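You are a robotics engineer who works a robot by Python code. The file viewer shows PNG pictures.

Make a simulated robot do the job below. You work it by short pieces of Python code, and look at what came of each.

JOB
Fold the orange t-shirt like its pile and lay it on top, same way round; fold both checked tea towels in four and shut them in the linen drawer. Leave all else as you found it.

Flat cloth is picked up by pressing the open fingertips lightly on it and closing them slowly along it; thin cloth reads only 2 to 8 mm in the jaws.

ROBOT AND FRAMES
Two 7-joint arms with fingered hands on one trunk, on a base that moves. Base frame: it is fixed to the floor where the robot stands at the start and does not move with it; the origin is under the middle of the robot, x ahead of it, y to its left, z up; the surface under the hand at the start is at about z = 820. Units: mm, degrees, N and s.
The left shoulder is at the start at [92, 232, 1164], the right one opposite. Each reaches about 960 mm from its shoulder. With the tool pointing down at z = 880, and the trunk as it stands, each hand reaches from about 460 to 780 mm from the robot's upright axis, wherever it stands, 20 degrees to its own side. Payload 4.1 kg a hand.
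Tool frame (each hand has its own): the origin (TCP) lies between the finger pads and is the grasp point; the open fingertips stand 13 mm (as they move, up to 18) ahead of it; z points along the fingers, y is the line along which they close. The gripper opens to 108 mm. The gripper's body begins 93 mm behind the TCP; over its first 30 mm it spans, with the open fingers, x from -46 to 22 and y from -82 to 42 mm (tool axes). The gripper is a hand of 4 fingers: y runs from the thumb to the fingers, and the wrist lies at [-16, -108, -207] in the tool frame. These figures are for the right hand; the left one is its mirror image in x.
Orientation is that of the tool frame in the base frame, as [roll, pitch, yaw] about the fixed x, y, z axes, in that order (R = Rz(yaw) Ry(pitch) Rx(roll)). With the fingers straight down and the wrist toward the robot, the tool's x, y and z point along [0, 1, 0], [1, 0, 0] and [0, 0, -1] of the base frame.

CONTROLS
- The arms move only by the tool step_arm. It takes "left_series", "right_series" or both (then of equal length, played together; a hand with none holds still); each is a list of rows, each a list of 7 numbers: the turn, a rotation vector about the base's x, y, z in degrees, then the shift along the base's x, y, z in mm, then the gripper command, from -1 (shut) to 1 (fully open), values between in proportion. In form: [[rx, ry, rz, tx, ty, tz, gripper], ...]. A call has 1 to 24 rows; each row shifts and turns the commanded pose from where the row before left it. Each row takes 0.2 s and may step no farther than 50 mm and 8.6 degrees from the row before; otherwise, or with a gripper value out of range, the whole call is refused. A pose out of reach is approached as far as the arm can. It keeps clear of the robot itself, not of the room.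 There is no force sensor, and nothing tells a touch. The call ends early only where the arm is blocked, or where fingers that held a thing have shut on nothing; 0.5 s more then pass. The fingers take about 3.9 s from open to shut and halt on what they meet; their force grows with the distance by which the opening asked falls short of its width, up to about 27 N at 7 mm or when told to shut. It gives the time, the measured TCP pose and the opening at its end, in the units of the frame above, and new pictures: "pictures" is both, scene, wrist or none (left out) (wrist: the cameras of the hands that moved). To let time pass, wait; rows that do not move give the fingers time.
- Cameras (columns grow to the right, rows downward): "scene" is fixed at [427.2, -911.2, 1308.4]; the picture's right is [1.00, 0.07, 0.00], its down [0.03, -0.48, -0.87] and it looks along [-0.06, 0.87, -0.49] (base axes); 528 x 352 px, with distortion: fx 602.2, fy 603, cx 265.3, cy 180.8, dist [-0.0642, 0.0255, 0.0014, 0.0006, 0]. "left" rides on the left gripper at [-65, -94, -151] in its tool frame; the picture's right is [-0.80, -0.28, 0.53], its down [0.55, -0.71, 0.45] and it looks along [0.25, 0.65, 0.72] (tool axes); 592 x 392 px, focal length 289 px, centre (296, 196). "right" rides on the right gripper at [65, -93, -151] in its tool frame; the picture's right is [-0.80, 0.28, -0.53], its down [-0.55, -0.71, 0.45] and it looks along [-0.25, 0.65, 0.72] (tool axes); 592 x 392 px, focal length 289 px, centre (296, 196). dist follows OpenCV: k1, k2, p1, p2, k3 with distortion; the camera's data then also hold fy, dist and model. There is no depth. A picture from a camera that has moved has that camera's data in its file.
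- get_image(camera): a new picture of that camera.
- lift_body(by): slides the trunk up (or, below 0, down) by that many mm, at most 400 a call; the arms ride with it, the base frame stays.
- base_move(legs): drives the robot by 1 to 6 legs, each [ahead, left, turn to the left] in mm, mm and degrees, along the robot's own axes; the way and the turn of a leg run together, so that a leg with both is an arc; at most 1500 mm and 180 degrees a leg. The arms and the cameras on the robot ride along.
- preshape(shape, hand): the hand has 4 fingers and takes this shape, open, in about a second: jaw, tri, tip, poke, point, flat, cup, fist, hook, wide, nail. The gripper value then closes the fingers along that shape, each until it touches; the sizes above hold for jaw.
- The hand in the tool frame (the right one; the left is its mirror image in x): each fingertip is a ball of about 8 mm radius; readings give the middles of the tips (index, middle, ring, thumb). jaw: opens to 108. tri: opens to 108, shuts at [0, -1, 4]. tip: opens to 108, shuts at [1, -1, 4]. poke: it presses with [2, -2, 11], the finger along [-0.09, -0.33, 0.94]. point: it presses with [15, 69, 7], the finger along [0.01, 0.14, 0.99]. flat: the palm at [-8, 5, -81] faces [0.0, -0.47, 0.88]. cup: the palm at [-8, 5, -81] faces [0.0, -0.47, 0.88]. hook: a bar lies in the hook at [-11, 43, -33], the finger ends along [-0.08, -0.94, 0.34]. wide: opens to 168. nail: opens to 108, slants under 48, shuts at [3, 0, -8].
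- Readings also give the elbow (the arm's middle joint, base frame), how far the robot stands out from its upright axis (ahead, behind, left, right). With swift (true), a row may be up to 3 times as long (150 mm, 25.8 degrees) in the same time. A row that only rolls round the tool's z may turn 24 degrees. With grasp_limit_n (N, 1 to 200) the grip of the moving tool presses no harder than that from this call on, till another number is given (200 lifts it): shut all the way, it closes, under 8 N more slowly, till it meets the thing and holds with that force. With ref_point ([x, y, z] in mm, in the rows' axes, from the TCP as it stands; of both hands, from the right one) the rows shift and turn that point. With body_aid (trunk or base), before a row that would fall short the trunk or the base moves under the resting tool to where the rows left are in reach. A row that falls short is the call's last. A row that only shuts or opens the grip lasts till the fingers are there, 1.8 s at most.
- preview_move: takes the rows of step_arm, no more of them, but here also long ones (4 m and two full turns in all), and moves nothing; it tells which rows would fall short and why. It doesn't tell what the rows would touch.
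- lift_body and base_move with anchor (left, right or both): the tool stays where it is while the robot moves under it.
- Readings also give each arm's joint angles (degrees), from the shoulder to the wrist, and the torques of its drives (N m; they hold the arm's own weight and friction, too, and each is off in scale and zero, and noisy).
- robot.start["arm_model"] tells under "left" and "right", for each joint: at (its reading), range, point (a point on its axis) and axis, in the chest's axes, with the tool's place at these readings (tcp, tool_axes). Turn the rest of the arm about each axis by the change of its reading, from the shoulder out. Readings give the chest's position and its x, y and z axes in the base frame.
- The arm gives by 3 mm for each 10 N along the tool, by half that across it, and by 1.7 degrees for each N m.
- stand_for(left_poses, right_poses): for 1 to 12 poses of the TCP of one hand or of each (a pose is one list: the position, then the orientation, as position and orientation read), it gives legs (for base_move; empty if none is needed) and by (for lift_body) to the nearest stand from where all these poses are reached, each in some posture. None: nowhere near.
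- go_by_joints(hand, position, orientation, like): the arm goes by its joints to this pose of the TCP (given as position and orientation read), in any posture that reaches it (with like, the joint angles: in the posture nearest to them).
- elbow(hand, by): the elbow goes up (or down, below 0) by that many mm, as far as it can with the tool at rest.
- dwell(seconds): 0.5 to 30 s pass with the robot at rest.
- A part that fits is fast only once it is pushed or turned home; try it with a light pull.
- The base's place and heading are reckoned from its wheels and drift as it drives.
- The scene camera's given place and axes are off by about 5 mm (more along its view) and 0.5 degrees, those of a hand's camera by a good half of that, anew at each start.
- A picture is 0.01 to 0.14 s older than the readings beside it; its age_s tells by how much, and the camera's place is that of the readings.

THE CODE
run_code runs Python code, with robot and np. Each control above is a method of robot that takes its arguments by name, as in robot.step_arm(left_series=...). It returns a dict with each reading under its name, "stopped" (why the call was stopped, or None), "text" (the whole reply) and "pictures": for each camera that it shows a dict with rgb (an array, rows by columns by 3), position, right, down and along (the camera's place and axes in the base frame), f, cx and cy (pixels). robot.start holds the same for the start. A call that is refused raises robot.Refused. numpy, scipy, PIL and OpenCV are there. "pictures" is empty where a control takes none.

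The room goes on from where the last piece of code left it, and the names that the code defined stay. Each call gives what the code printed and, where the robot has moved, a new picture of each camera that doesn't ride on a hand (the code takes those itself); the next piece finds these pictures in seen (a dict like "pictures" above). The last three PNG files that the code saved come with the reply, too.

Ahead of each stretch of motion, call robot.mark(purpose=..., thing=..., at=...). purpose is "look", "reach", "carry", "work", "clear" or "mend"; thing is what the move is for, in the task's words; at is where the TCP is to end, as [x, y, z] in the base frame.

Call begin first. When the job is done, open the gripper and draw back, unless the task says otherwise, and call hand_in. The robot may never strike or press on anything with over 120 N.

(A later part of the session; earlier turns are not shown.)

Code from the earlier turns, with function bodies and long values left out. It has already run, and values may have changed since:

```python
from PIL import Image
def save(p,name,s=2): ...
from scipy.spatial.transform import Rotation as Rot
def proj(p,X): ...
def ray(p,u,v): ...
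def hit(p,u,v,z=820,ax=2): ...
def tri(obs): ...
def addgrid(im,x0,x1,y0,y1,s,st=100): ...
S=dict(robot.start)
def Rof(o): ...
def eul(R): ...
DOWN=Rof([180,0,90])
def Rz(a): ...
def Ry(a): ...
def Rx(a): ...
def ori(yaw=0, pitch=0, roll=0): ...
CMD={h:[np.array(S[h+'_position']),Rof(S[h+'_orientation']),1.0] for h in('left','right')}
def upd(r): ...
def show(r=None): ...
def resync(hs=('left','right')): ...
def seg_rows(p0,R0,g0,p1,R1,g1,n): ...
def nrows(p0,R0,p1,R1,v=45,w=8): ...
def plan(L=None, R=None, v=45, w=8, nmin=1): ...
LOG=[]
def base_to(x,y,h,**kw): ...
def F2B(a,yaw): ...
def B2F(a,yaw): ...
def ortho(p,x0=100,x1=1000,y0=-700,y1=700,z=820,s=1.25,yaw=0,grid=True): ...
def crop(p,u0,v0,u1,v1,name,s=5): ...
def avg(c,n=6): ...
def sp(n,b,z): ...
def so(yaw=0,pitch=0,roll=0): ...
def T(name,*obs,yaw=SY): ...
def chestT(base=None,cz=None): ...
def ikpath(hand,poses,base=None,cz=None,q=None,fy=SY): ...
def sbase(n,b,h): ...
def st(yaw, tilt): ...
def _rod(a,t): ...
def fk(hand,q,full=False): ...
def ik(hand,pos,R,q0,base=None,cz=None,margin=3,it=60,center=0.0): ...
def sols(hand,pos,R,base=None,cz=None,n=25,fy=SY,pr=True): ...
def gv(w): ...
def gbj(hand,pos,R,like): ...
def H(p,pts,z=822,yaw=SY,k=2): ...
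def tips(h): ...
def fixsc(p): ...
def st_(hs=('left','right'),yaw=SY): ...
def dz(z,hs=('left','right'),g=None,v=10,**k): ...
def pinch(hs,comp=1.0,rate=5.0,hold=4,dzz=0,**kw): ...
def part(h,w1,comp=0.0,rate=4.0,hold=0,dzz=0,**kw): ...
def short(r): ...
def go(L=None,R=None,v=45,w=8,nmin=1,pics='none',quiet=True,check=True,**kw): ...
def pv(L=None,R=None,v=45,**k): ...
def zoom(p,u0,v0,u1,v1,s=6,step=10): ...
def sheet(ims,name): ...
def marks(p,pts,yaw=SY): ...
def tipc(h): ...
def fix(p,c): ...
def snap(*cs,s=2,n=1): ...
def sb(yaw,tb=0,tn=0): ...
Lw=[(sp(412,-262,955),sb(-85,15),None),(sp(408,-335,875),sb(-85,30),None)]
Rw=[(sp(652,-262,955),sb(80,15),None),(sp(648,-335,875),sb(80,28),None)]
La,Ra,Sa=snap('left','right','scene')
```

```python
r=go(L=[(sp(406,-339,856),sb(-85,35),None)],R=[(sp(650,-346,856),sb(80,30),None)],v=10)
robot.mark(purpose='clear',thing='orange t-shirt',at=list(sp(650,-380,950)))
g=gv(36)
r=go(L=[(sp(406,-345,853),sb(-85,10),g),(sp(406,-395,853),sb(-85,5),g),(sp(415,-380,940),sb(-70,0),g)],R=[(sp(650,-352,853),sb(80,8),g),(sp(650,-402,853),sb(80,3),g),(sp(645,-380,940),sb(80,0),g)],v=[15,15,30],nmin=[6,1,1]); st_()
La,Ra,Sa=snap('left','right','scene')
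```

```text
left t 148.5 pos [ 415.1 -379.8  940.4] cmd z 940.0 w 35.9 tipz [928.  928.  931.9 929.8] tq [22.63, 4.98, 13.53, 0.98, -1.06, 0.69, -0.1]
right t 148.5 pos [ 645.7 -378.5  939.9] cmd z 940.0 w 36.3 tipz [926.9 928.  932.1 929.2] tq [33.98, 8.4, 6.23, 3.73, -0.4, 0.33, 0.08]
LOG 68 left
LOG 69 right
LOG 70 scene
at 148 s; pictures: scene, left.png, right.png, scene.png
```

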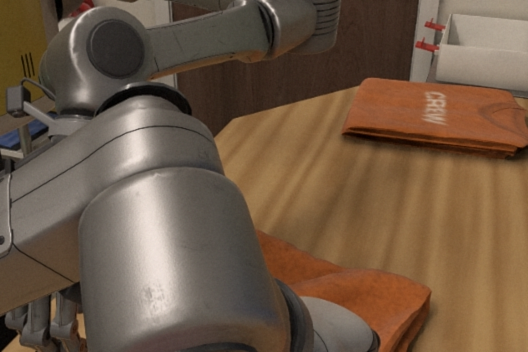

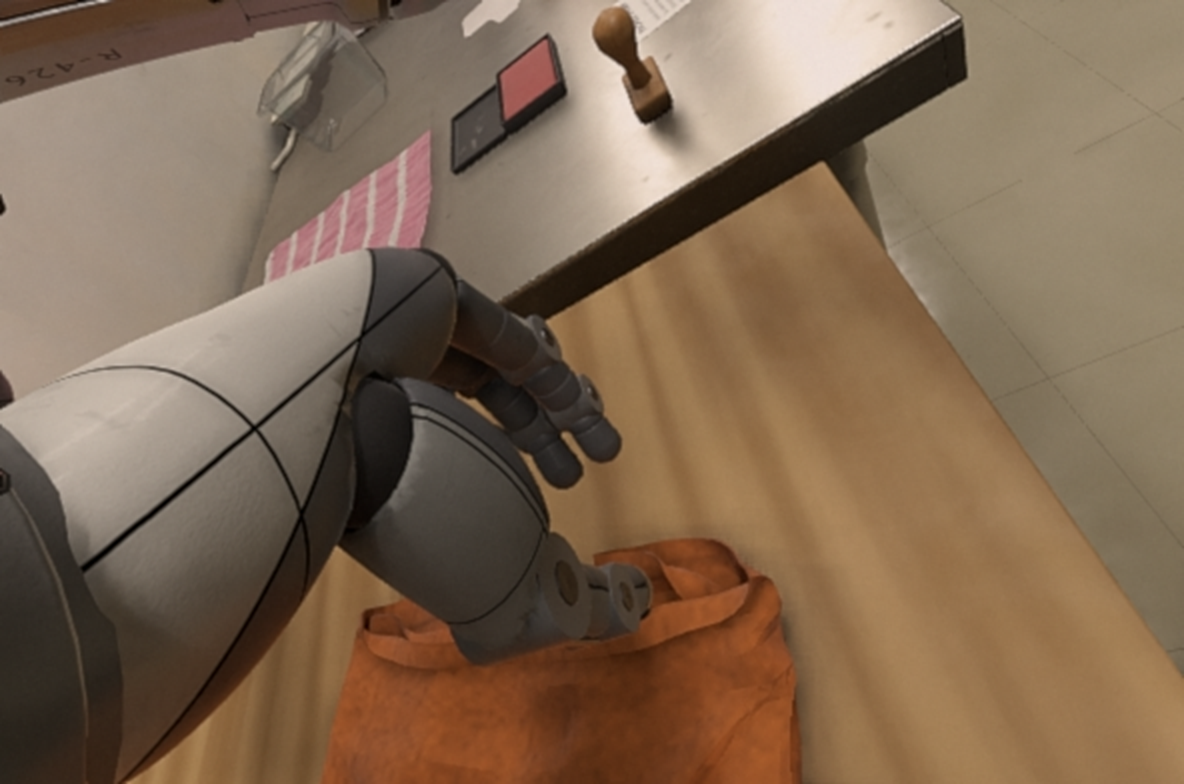

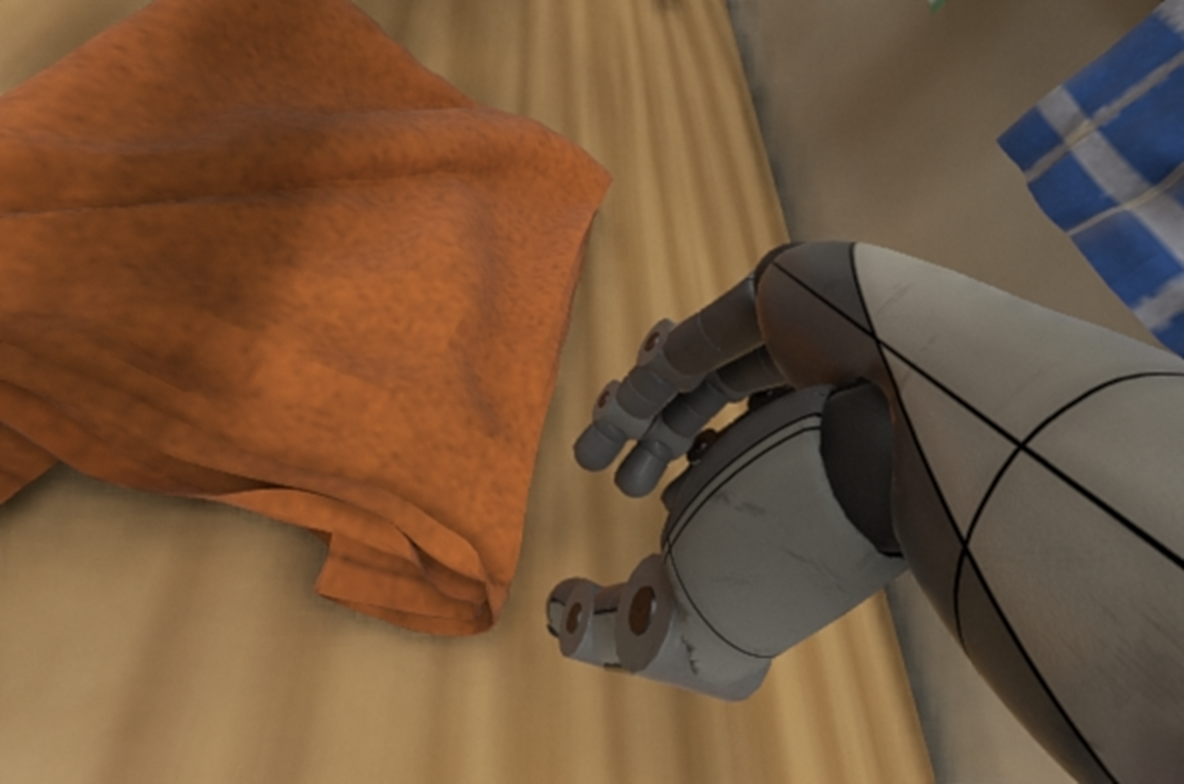

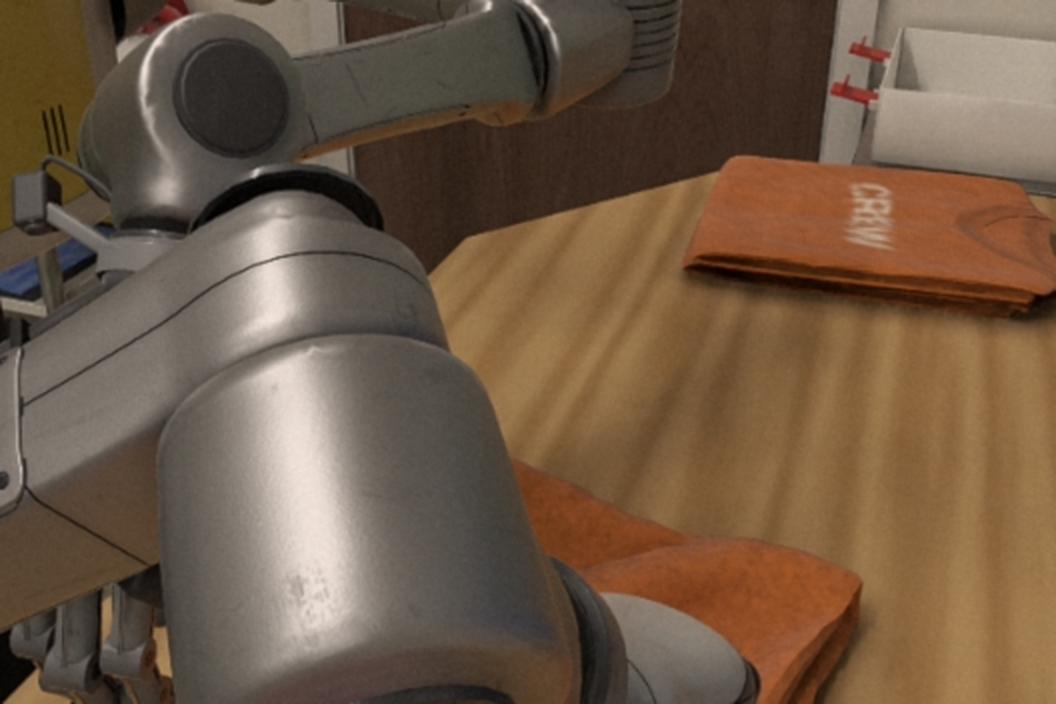

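```python
TY=-15
def tp(u,v,z): return F2B([u,v,z],TY)
def tbase(u,v,h): p_=tp(u,v,0); return [p_[0],p_[1],h]
R9=LOG[9][1];S5=LOG[5][1];L6=LOG[6][1];L1=LOG[1][1];R66=LOG[66][1];R4=LOG[4][1]
print('door bottom');H(R9,[(75,45),(408,168)],z=0,yaw=TY)
print('shelf legs');H(S5,[(268,432),(118,578)],z=0,yaw=TY)
print('table legs');H(R4,[(370,632),(415,685)],z=0,yaw=TY)
print('platform');H(R9,[(200,420),(125,292),(140,585)],z=200,yaw=TY); print(B2F([-174,80,0],TY))
T('white left',(L6,562,190,2),(R66,583,33,2),yaw=TY)
T('white right',(L6,830,40,2),(R9,1055,70,2),(L1,143,303,2),(LOG[52][1],100,75,2),yaw=TY)
T('steel corner',(LOG[68][1],962,20,2),(LOG[62][1],715,18,2),yaw=TY)
T('table corner',(LOG[68][1],825,162,2),(LOG[62][1],660,115,2),yaw=TY)
H(LOG[69][1],[(612,178),(480,108),(350,0),(545,400),(495,625)],z=836)
def sby(n,b,rel): return sbase(n,b,-25+rel)
for bs in (sby(-15,-362,30),sby(-40,-300,25)):
    print(bs)
    qL=ikpath('left',[(sp(425,-85,900),sb(20)),(sp(425,-85,900),sb(60)),(sp(425,-85,900),sb(88,-9)),(sp(425,-85,836),sb(88,-9))],bs,q=np.array([60,60,-65,110,45,-65,65]))
    qR=ikpath('right',[(sp(643,-85,900),sb(90,-9)),(sp(643,-85,836),sb(90,-9))],bs)
```

```text
door bottom
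[(-319, 1002), (368, 1024)]
shelf legs
[(-549, 978), (-555, 491)]
table legs
[(246, -659), (180, -768)]
platform
[(78, 113), (-53, 299), (64, -116)]
[-188.77661738   32.23955226    0.        ]
white left [ 820.9  245.7 1073.7] frame [ 729.3  449.8 1073.7] [array([-0. , -0.1]), array([-0.1,  0.1])]
white right [ 780.9   17.5 1077.2] frame [ 749.8  219.1 1077.2] [array([-1.4, -1.7]), array([-3.3,  4.9]), array([-6. ,  0.2]), array([-4.6, -3.7])]
steel corner [ -73.6 -709.6  834.1] frame [ 112.6 -704.4  834.1] [array([ 0.4, -0.5]), array([-0.1,  0.3])]
table corner [  21.6 -718.   806.2] frame [ 206.7 -687.9  806.2] [array([ 0.3, -0. ]), array([-0.2,  0.1])]
[(670, -30), (556, -51), (451, -27), (658, -266), (659, -391)]
[np.float64(-166.58242755568295), np.float64(-321.74414498115686), 5]
left [425. -85. 900.] q [ 65.  40. -72. 136.  37. -98.  92.] err 0.0 0.0 elb [ 162.  191. 1047.]
left [425. -85. 900.] q [  83.   33.  -84.  131.   58. -111.  142.] err 0.0 0.0 elb [ 232.  148. 1137.]
left [425. -85. 900.] q [  84.   32.  -79.  123.   78. -112.  164.] err 0.0 0.0 elb [ 239.  141. 1144.]
left [425. -85. 836.] q [  79.   30.  -84.  121.   70. -109.  164.] err 0.0 0.0 elb [ 238.  138. 1103.]
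right [643. -85. 900.] q [ 61.  34. -41.  90.  69. -83.  -4.] err 0.2 0.0 elb [ 541. -466. 1019.]
right [643. -85. 836.] q [ 56.  32. -44.  88.  66. -77.  -7.] err 0.0 0.0 elb [ 528. -469.  988.]
[np.float64(-163.03779000367584), np.float64(-254.98760564136705), 0]
left [425. -85. 900.] q [  67.   34.  -73.  134.   37. -104.   98.] err 0.0 0.0 elb [ 209.  210. 1040.]
left [425. -85. 900.] q [  88.   29.  -87.  128.   65. -111.  150.] err 0.1 0.0 elb [ 271.  158. 1158.]
left [425. -85. 900.] q [  86.   29.  -79.  120.   82. -112.  169.] err 3.1 1.1 elb [ 271.  159. 1148.]
left [425. -85. 836.] q [  78.   26.  -82.  118.   72. -112.  169.] err 1.4 0.5 elb [ 267.  155. 1089.]
right [643. -85. 900.] q [ 61.  34. -41.  88.  72. -83. -11.] err 0.1 0.0 elb [ 505. -451. 1022.]
right [643. -85. 836.] q [ 57.  32. -43.  86.  69. -78. -13.] err 0.0 0.0 elb [ 493. -453.  991.]
at 148 s; pictures: none, as the robot has not moved
```

```python
for bs in (sby(-23,-470,37),):
    print(B2F([bs[0],bs[1],0],TY),bs[2])
    qL=ikpath('left',[(sp(425,-85,900),sb(20)),(sp(425,-85,900),sb(60)),(sp(425,-85,900),sb(85,-9)),(sp(425,-85,836),sb(85,-9))],bs,q=np.array([60,60,-65,110,45,-65,65]))
    qR=ikpath('right',[(sp(643,-85,900),sb(90,-9)),(sp(643,-85,836),sb(90,-9))],bs)
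    def rp(a,l,z,b=bs): return np.array([b[0],b[1],0])+Rz(b[2]).apply([a,l,z])
    qL=ikpath('left',[(rp(660,110,1200),ori(bs[2],30))],bs,q=qL);qR=ikpath('right',[(rp(660,-110,1200),ori(bs[2],30))],bs,q=qR)
PY=-11
def pp(u,v,z): return F2B([u,v,z],PY)
for nm,x in dict(tipR=(778,332),tipL=(763,479),nr=(445,245),nl=(425,515),fr=(760,272),fl=(738,543),wl=(729,450),wr=(750,219)).items(): print(nm,B2F(tp(*x,0),PY).round())
b_=pp(-110,330,0); bs=[b_[0],b_[1],PY]
for h,vv,q in(('left',460,qL),('right',242,qR)):
    ikpath(h,[(pp(560,vv,1200),ori(PY,30)),(pp(740,vv,1170),ori(PY,55)),(pp(620,vv,1020),ori(PY,45)),(pp(510,vv,885),ori(PY,35)),(pp(450,vv,885),ori(PY,5))],bs,q=q,fy=PY)
```

```text
[-104.26522182 -458.86573583    0.        ] 12
left [425. -85. 900.] q [ 66.  44. -70. 126.  41. -83.  77.] err 0.0 0.0 elb [  62.  117. 1065.]
left [425. -85. 900.] q [  69.   33.  -71.  121.   43. -112.  114.] err 0.0 0.0 elb [ 127.   77. 1054.]
left [425. -85. 900.] q [  77.   34.  -73.  115.   64. -111.  140.] err 0.2 0.0 elb [ 147.   74. 1106.]
left [425. -85. 836.] q [  73.   32.  -78.  112.   58. -107.  140.] err 0.0 0.0 elb [ 143.   70. 1070.]
right [643. -85. 900.] q [ 65.  30. -42.  76.  67. -80.  -5.] err 0.0 0.0 elb [ 535. -469. 1037.]
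right [643. -85. 836.] q [ 61.  28. -44.  73.  64. -74.  -8.] err 0.1 0.0 elb [ 525. -471. 1006.]
left [ 438.   15. 1200.] q [ 97.  62. -73. 128.  41. -85.  92.] err 0.3 0.0 elb [  11.  126. 1273.]
right [ 570. -161. 1200.] q [  70.   38.  -35.  124.   25. -108.   62.] err 0.0 0.0 elb [ 559. -501. 1093.]
tipR [799. 277.   0.]
tipL [795. 425.   0.]
nr [461. 213.   0.]
nl [460. 484.   0.]
fr [777. 218.   0.]
fl [774. 490.   0.]
wl [759. 398.   0.]
wr [763. 166.   0.]
left [ 560.  460. 1200.] q [ 95.  64. -73. 127.  41. -82.  90.] err 0.0 0.0 elb [ 266.  799. 1270.]
left [ 740.  460. 1170.] q [ 82.  51. -78.  94.  -3. -60.  99.] err 0.0 0.0 elb [ 318.  754. 1172.]
left [ 620.  460. 1020.] q [ 70.  55. -82. 117.  -7. -76. 102.] err 0.0 0.0 elb [ 289.  795. 1112.]
left [510. 460. 885.] q [ 58.  53. -90. 127. -14. -86. 106.] err 0.0 0.0 elb [ 262.  807. 1041.]
left [450. 460. 885.] q [ 66.  57. -81. 137.  30. -87.  99.] err 0.0 0.0 elb [ 273.  813. 1097.]
right [ 560.  242. 1200.] q [  72.   35.  -38.  121.   24. -107.   63.] err 0.0 0.0 elb [ 344.  -27. 1098.]
right [ 740.  242. 1170.] q [ 66.  32. -47.  90. -11. -63.  71.] err 0.0 0.0 elb [ 335.  -18. 1045.]
right [ 620.  242. 1020.] q [ 49.  34. -51. 112. -15. -78.  71.] err 0.0 0.0 elb [276. -56. 951.]
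right [510. 242. 885.] q [ 34.  33. -59. 122. -22. -84.  74.] err 0.0 0.0 elb [201. -73. 877.]
right [450. 242. 885.] q [  39.   28.  -48.  131.   14. -110.   66.] err 0.2 0.0 elb [235. -40. 890.]
at 148 s; pictures: none, as the robot has not moved
```

```python
robot.mark(purpose='reach',thing='orange t-shirt',at=list(sp(643,-80,838)))
r=base_to(*sby(-23,-470,37))
g=gv(58)
Lw=[(sp(428,-82,895),sb(82,9),g)];Rw=[(sp(640,-82,895),sb(88,9),g)]
pv(L=Lw,R=Rw); show(); st_()
```

```text
leg [ -58.1 -316.3   37.4]
t 151.1 stopped: None base [-215.7, -421.4, 11.8] chest z 1140.5
  left [298.5, -533.2, 940.3] [-180.0, 0.0, 32.2] w 35.9 q [84.3, 19.7, -74.9, 112.8, 58.9, -61.8, 45.8] elb [200.0, -93.0, 1127.0]
  right [523.8, -484.1, 940.3] [179.9, 0.1, -178.1] w 36.3 q [57.4, 44.1, -27.8, 83.9, 90.2, -88.1, -39.3] elb [260.0, -762.0, 1041.0]
every row is in reach
t 151.1 stopped: None base [-215.7, -421.4, 11.8] chest z 1140.5
  left [298.5, -533.2, 940.3] [-180.0, 0.0, 32.2] w 35.9 q [84.3, 19.7, -74.9, 112.8, 58.9, -61.8, 45.8] elb [200.0, -93.0, 1127.0]
  right [523.8, -484.1, 940.3] [179.9, 0.1, -178.1] w 36.3 q [57.4, 44.1, -27.8, 83.9, 90.2, -88.1, -39.3] elb [260.0, -762.0, 1041.0]
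left t 151.1 pos [ 495.9 -357.1  940.3] cmd z 940.3 w 35.9 tipz [927.9 927.9 931.8 929.7] tq [21.79, 6.76, 13.84, 1.51, -1.09, 0.63, -0.09]
right t 151.1 pos [ 679.3 -217.4  940.3] cmd z 940.3 w 36.3 tipz [927.3 928.4 932.5 929.6] tq [34.61, 8.03, 6.46, 3.89, -0.36, 0.43, 0.24]
at 151 s; pictures: scene
```

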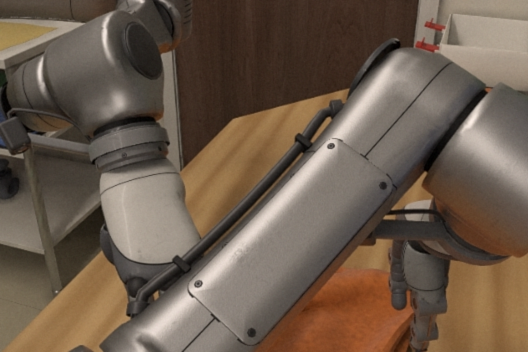

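```python
Lw=[(sp(428,-82,895),sb(82,-9),g)];Rw=[(sp(640,-82,895),sb(88,-9),g)]
r=go(L=Lw,R=Rw); show(); st_()
La,Ra=snap('left','right')
```

```text
t 155.1 stopped: None base [-215.7, -421.4, 11.8] chest z 1140.2
  left [352.9, -255.2, 894.9] [-171.1, 1.2, 147.2] w 58.3 q [85.5, 36.9, -84.0, 116.4, 68.0, -100.4, 142.3] elb [165.0, 10.0, 1165.0]
  right [545.0, -344.4, 894.3] [-170.9, 0.4, 153.4] w 55.2 q [64.1, 29.0, -41.6, 77.8, 64.3, -80.0, -2.7] elb [282.0, -650.0, 1031.0]
left t 155.1 pos [427.7 -82.1 894.9] cmd z 895.0 w 58.3 tipz [877.4 877.1 879.5 890.6] tq [24.12, 6.85, 12.29, 0.62, -1.17, -0.21, -0.03]
right t 155.1 pos [639.5 -81.8 894.3] cmd z 895.0 w 55.2 tipz [876.  877.1 879.9 888.9] tq [35.89, 6.78, 6.27, 4.57, -0.77, 0.41, 0.15]
LOG 71 left
LOG 72 right
at 155 s; pictures: scene, left.png, right.png
```

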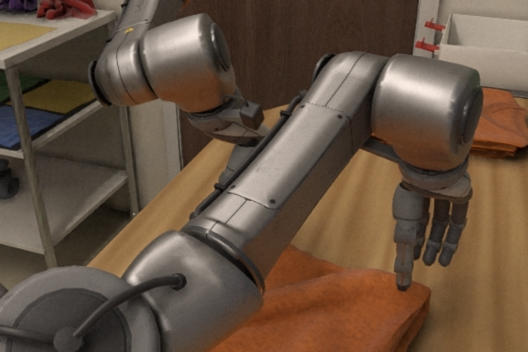

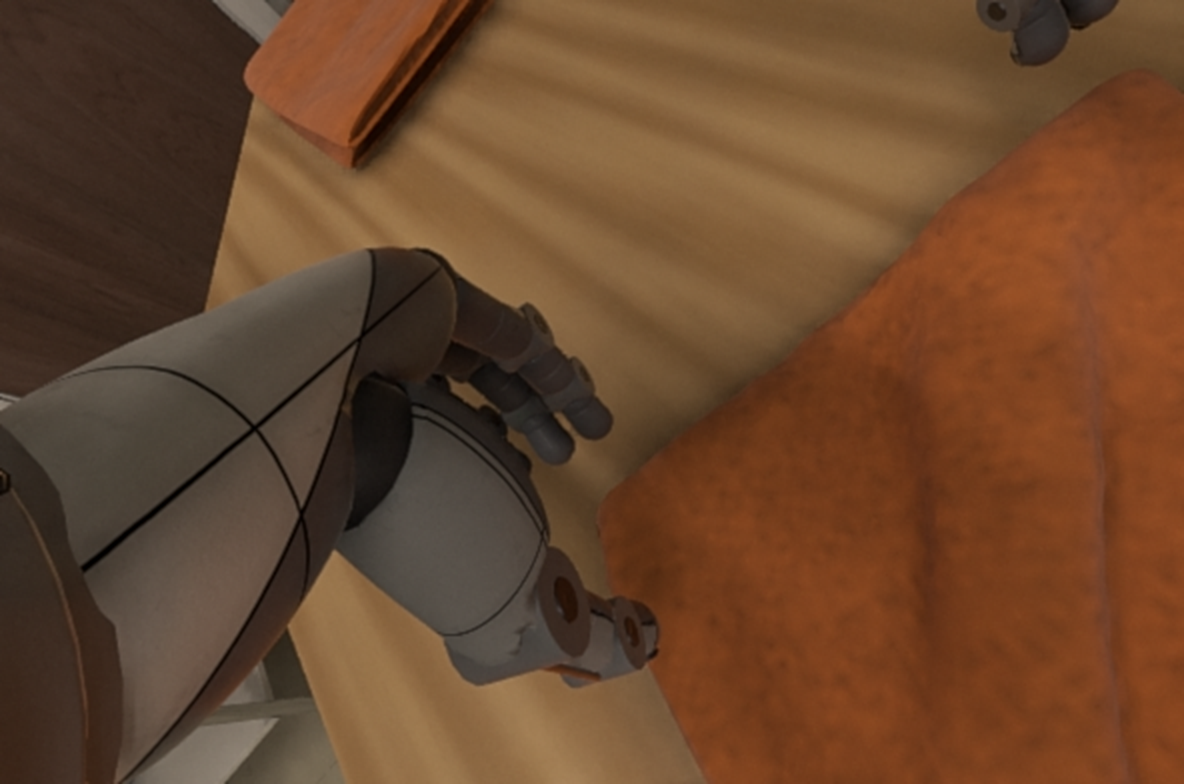

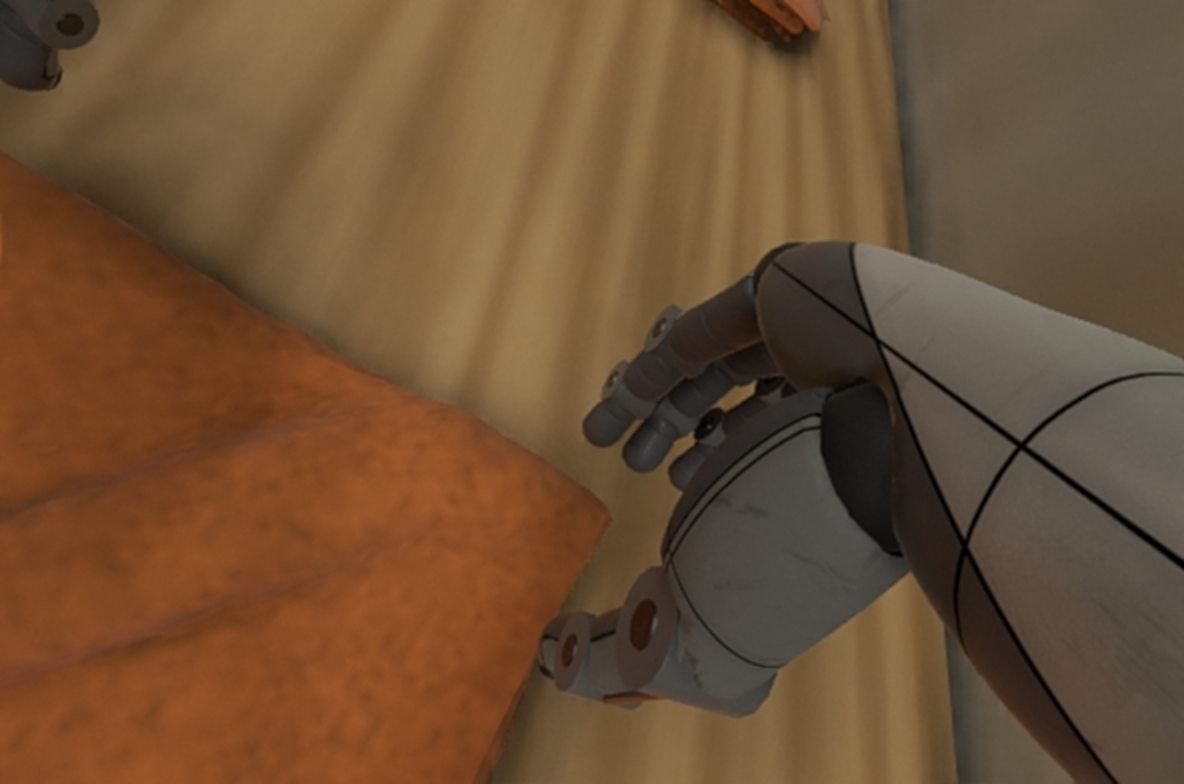

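```python
H(La,[(603,500),(650,462),(750,385),(850,303),(950,200),(1120,72),(610,580),(705,780)],z=833)
H(Ra,[(610,515),(560,470),(460,408),(360,366),(200,270),(0,152),(540,645),(490,780)],z=833)
T('far corner',(Ra,608,512,2),(LOG[69][1],612,178,2),(LOG[67][1],862,580,2))
T('far corner',(Ra,608,512,2),(La,1140,70,2))
T('pile nr',(La,350,146,2),(LOG[6][1],898,616,2),yaw=TY)
H(La,[(350,146)],z=840,yaw=TY);H(La,[(207,305),(290,632),(346,780)],z=820,yaw=TY);H(Ra,[(888,10),(910,250),(958,780)],z=820,yaw=TY)
Ss=fix(avg('scene',2),'scene'); print(proj(Ss,tipc('right')),proj(Ss,tipc('left'))); Image.fromarray(zoom(Ss,370,200,480,310,7)).save('a.png')
```

```text
[(414, -52), (441, -52), (494, -54), (546, -53), (600, -46), (672, -49), (398, -82), (393, -158)]
[(671, -52), (641, -46), (590, -45), (548, -52), (485, -52), (418, -52), (662, -114), (663, -160)]
far corner [ 576.9 -333.3  847.3] frame [663.7 -58.3 847.3] [array([0.5, 1.1]), array([-1.7,  2.9]), array([ 0.6, -4.5])]
far corner [ 574.9 -333.9  848.6] frame [662.2 -59.7 848.6] [array([-0.7,  1.5]), array([-1.7, -1.2])]
pile nr [489.5 121.4 845.1] frame [441.4 244.  845.1] [array([ 0.3, -1.1]), array([0.4, 1.4])]
[(440, 254)]
[(243, 318), (207, -22), (208, -113)]
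[(898, 539), (904, 160), (909, -239)]
[[412.77008935 247.89420155]
 [426.22137367 251.04220297]
 [441.2141406  253.08839454]
 [401.66692061 274.67198453]] [[273.8872927  206.85802645]
 [262.42418168 202.72825426]
 [252.33255343 196.69415717]
 [229.40564228 219.55974413]]
at 155 s; pictures: a.png
```

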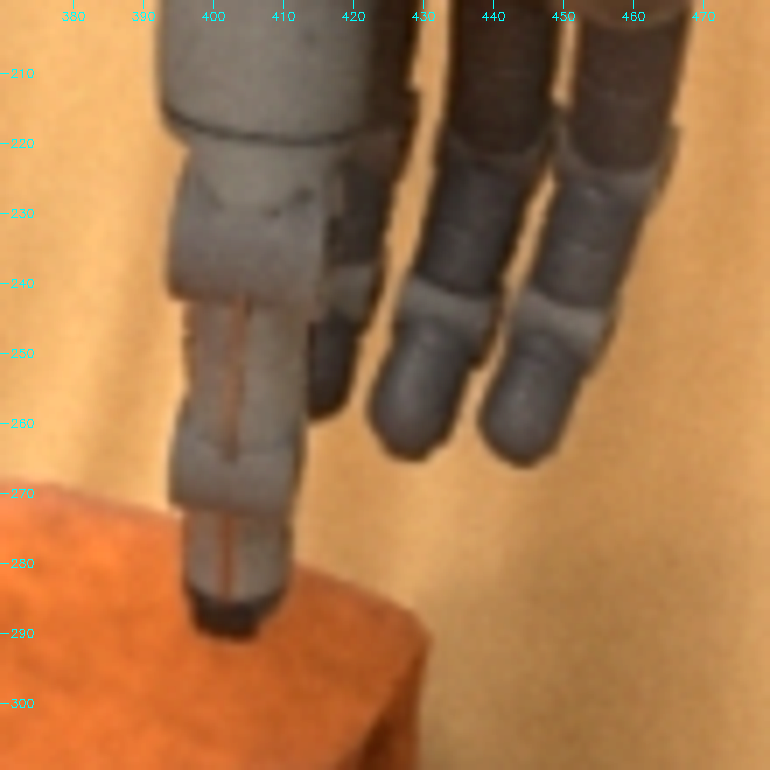

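```python
def pinch(hs,comp=1.0,rate=5.0,hold=4,dzz=0,tilt=0,wend=4,**kw):
    # tilt>0 lowers the fingers against the thumb while closing
    w0={h:(CMD[h][2]+1)*54 for h in hs}; n=int(np.ceil(max(w0.values())/rate)); rows={}
    for h in hs:
        c=comp[h] if isinstance(comp,dict) else comp
        y=CMD[h][1].apply([0,1,0]); y[2]=0; y/=np.linalg.norm(y); d=y*c*max(0,w0[h]-wend)/2+[0,0,dzz]
        rv=np.cross([0,0,1],y)*tilt
        rows[h]=[[*map(float,rv/n),*map(float,d/n),gv(w0[h]*(1-(i+1)/n))] for i in range(n)]+[[0,0,0,0,0,0,-1]]*min(hold,24-n)
        CMD[h][0]=CMD[h][0]+d; CMD[h][1]=Rot.from_rotvec(rv,degrees=True)*CMD[h][1]; CMD[h][2]=-1
    r=upd(robot.step_arm(**{h+'_series':rows[h] for h in hs},**kw))
    if r['stopped'] or short(r): print('STOPPED',r['stopped'],short(r))
    return r
r=go(L=[(sp(429,-79,850),sb(82,-6),None),(sp(429,-79,837.3),None,None)],R=[(sp(638,-77,850),sb(88,-6),None),(sp(638,-77,837.8),None,None)],v=[22,5]); st_()
pinch(['left','right'],comp=-0.8,rate=3.5,hold=3,tilt=5,dzz=0.7,grasp_limit_n=18); st_(); print(S['left_fingertips'],S['right_fingertips'])
La,Ra=snap('left','right')
```

```text
left t 156.7 pos [428.6 -79.4 838.5] cmd z 837.3 w 58.3 tipz [822.8 822.6 825.2 831. ] tq [22.75, 7.21, 11.69, 1.5, -1.0, -0.1, -0.12]
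right t 156.7 pos [637.  -76.7 837.9] cmd z 837.8 w 55.4 tipz [821.4 822.5 825.2 830.6] tq [34.45, 5.32, 5.48, 4.71, -0.73, 0.28, 0.08]
left t 161.2 pos [ 426.1 -100.3  839.7] cmd z 838.0 w 13.4 tipz [825.2 824.9 829.3 832.1] tq [21.09, 5.02, 10.01, 1.84, -0.19, 0.29, -0.21]
right t 161.2 pos [636.1 -97.3 838. ] cmd z 838.5 w 12.1 tipz [823.6 823.2 826.7 830.3] tq [33.35, 6.65, 5.91, 4.15, -0.9, 0.07, 0.06]
[[-8.3, 14.1, 4.1], [9.3, 14.8, 4.0], [26.5, 9.2, 0.4], [-1.2, -8.2, 1.1]] [[9.4, 14.3, 3.7], [-10.2, 13.6, 4.3], [-26.5, 10.9, 1.3], [0.6, -8.2, 1.3]]
LOG 73 left
LOG 74 right
at 162 s; pictures: scene, left.png, right.png
```

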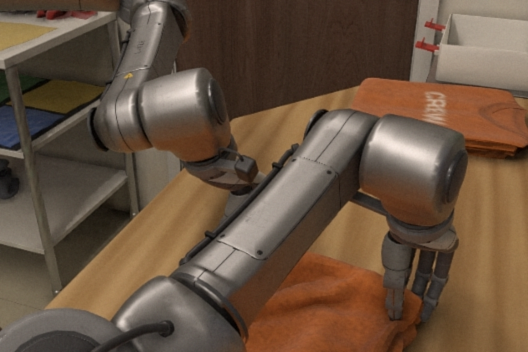

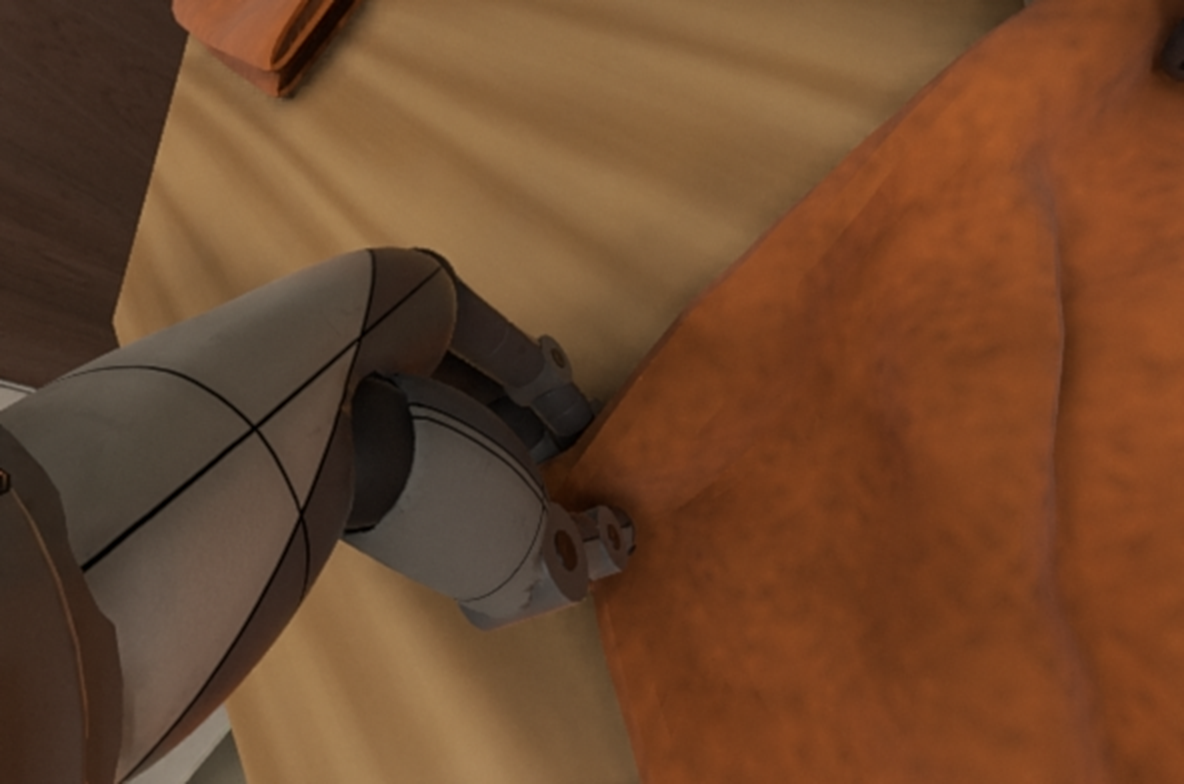

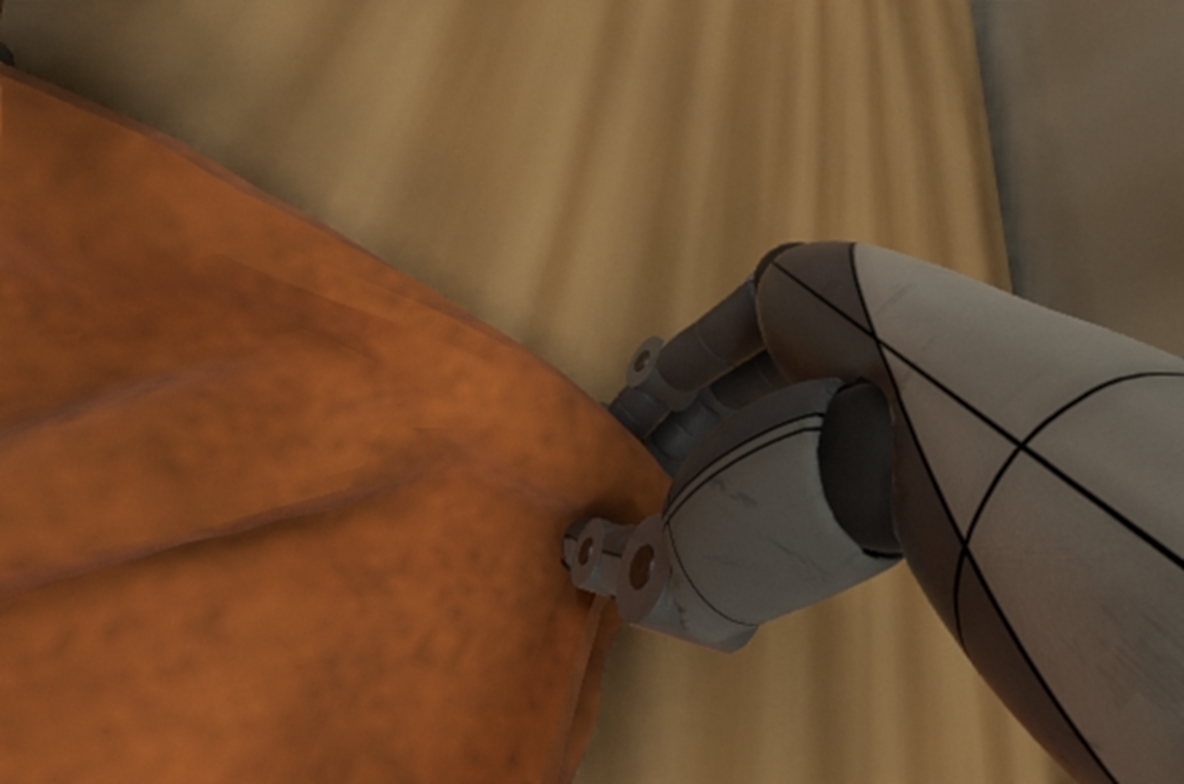

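```python
def pair(M,phi,pitch,half=105.5,dl=-6,dr=0,g=None):
    M=np.array(M,float); o=Rz(phi).apply([0,half,0])
    return (M+o,Rz(phi)*Ry(-pitch)*Rz(dl)*DOWN,g),(M-o,Rz(phi)*Ry(-pitch)*Rz(dr)*DOWN,g)
def gop(ws,prev=False,**k):
    L=[w[0] for w in ws];R=[w[1] for w in ws]
    return pv(L=L,R=R) if prev else go(L=L,R=R,**k)
robot.mark(purpose='carry',thing='orange t-shirt',at=list(pp(505,351,885)))
ws=[pair(sp(529,-110,880),65,-5),pair(sp(522,-130,1000),58,0),pair(sp(515,-130,1100),45,15)]
gop(ws,prev=True)
```

```text
every row is in reach
at 162 s; pictures: scene
```

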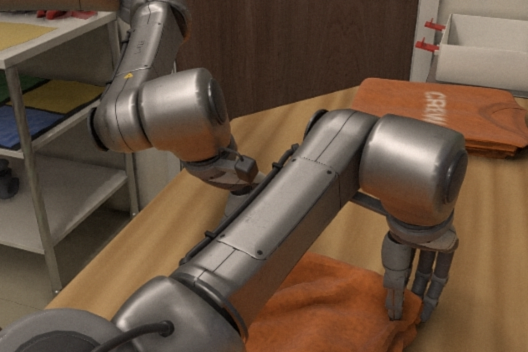

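```python
r=gop(ws,v=[18,28,28]); st_(); show()
La,Ra,Sa=snap('left','right','scene')
```

```text
left t 166.6 pos [ 415.3  -95.4 1099.8] cmd z 1100.0 w 11.7 tipz [1091.3 1091.3 1094.9 1088.6] tq [19.72, 6.72, 9.93, -2.69, -1.27, -0.37, -0.04]
right t 166.6 pos [ 612.4 -166.6 1099.4] cmd z 1100.0 w 9.2 tipz [1089.4 1090.3 1093.3 1087.7] tq [31.01, 7.18, 6.59, 1.83, -1.3, 0.67, 0.11]
t 166.6 stopped: None base [-215.7, -421.4, 11.8] chest z 1140.9
  left [336.1, -262.0, 1099.8] [165.2, -1.6, 129.1] w 11.7 q [120.6, 41.6, -96.2, 128.0, 75.1, -98.5, 134.3] elb [114.0, -39.0, 1384.0]
  right [484.6, -409.8, 1099.4] [165.0, 0.1, 135.2] w 9.2 q [57.9, 43.8, -24.0, 115.5, 56.4, -84.1, 28.6] elb [262.0, -760.0, 1045.0]
LOG 75 left
LOG 76 right
LOG 77 scene
at 167 s; pictures: scene, left.png, right.png, scene.png
```

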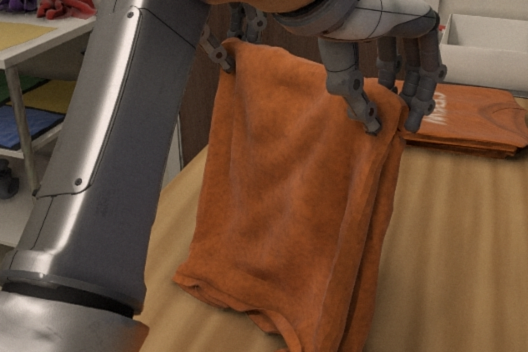

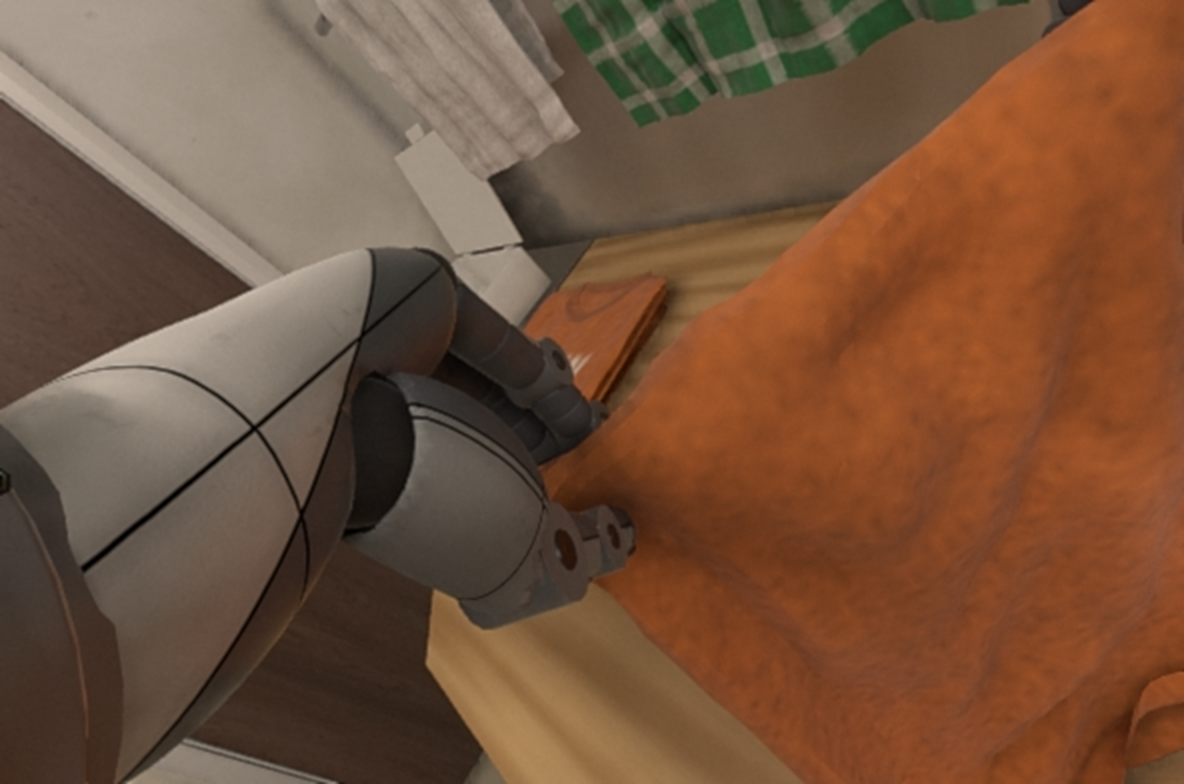

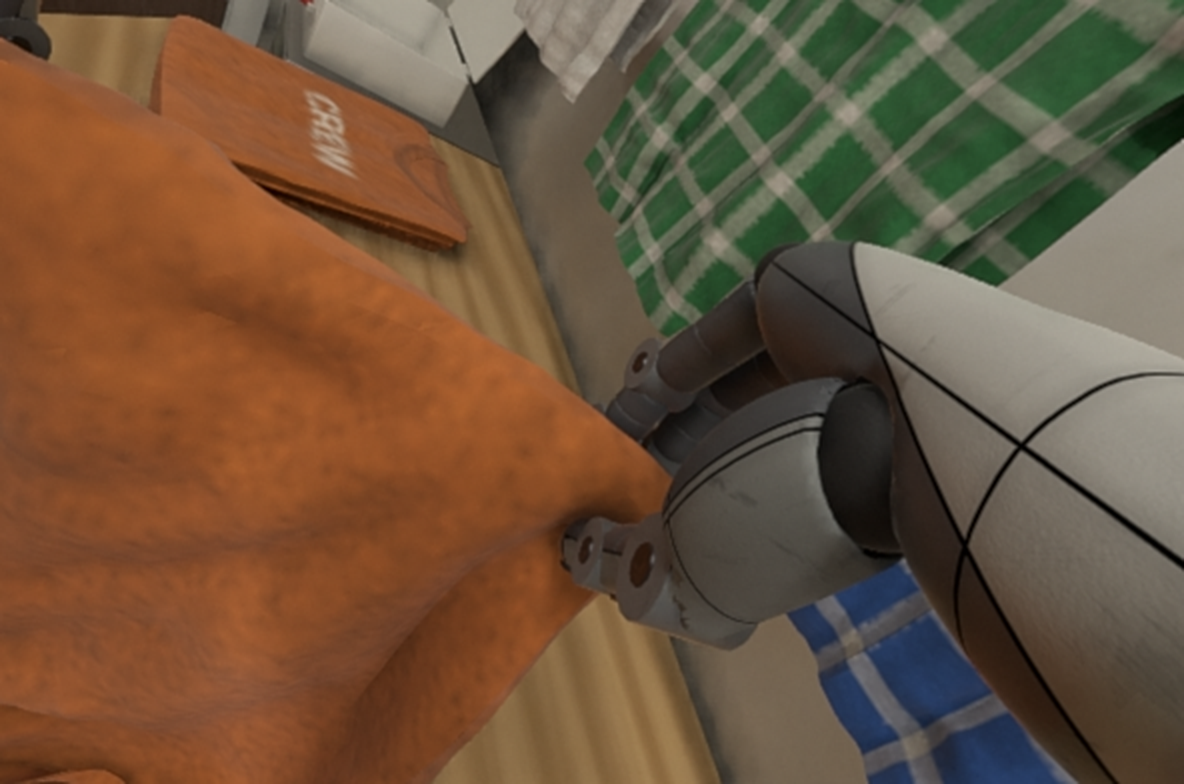

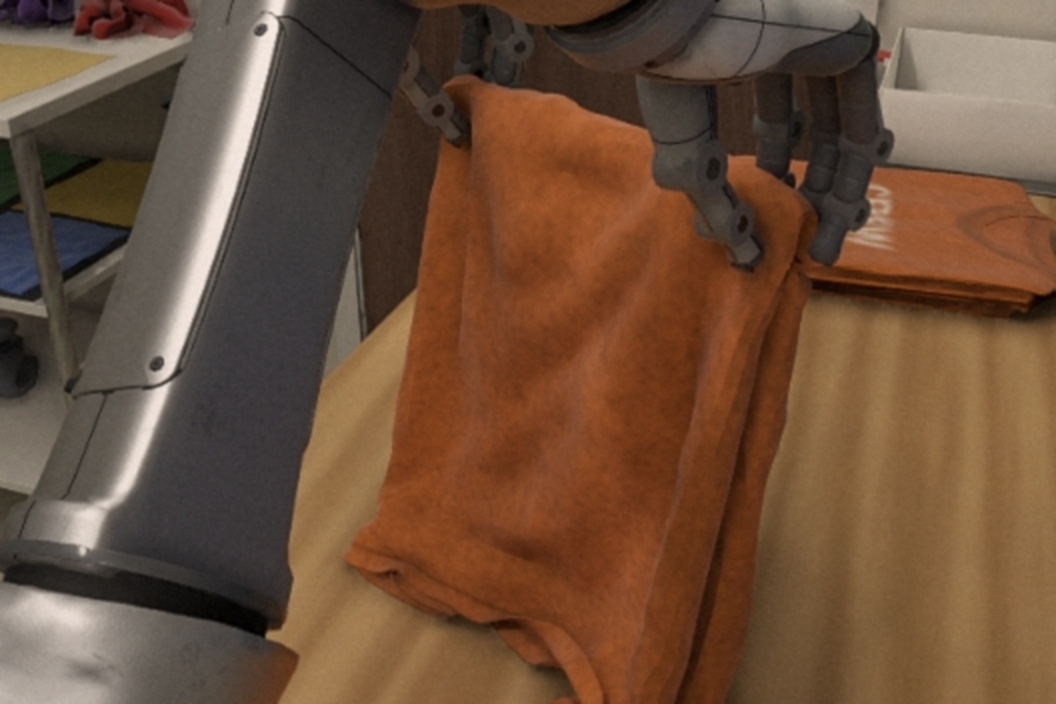

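```python
def lift(by,**kw):
    r=upd(robot.lift_body(by=by,**kw)); resync(); 
    if r['stopped']: print('STOPPED',r['stopped'])
    return r
def rp(a,l,z):
    b=S['robot x, y, heading']; return np.array([b[0],b[1],0])+Rz(b[2]).apply([a,l,z])
r=lift(80)
hd=S['robot x, y, heading'][2]
r=gop([pair(rp(690,15,1185),hd,35)],v=30,w=5); st_()
b_=pp(-110,336,0)
r=base_to(b_[0],b_[1],PY); st_(yaw=PY)
La,Ra,Sa=snap('left','right','scene')
```

```text
left t 171.6 pos [ 461.7   36.6 1185.4] cmd z 1185.0 w 11.4 tipz [1181.2 1182.3 1184.1 1171.7] tq [21.12, 4.35, 11.65, -1.67, -0.92, -0.23, -0.06]
right t 171.6 pos [ 590.3 -132.1 1185.7] cmd z 1185.0 w 9.0 tipz [1180.7 1181.4 1181.5 1171.7] tq [29.08, 5.14, 5.98, 2.67, -1.52, 0.26, 0.11]
leg [178.4 776.1 -22.8]
t 176.6 stopped: None base [-30.7, 379.6, -11.6] chest z 1220.6
  left [663.6, 352.7, 1185.3] [145.0, -3.2, 73.6] w 11.2 q [108.3, 62.4, -110.0, 127.3, 18.3, -67.6, 112.4] elb [417.0, 742.0, 1400.0]
  right [622.9, 144.9, 1185.8] [145.1, 0.1, 78.3] w 9.0 q [57.1, 32.0, -40.2, 121.9, 4.5, -96.9, 59.5] elb [300.0, -62.0, 1077.9]
left t 176.6 pos [ 584.1  472.8 1185.3] cmd z 1185.3 w 11.2 tipz [1180.4 1182.2 1184.  1171.6] tq [21.86, 5.26, 11.58, -1.6, -1.0, -0.28, -0.03]
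right t 176.6 pos [ 583.8  261.1 1185.8] cmd z 1185.8 w 9.0 tipz [1180.8 1181.5 1181.6 1171.8] tq [29.3, 5.16, 6.14, 2.55, -1.52, 0.29, 0.16]
LOG 78 left
LOG 79 right
LOG 80 scene
at 177 s; pictures: scene, left.png, right.png, scene.png
```

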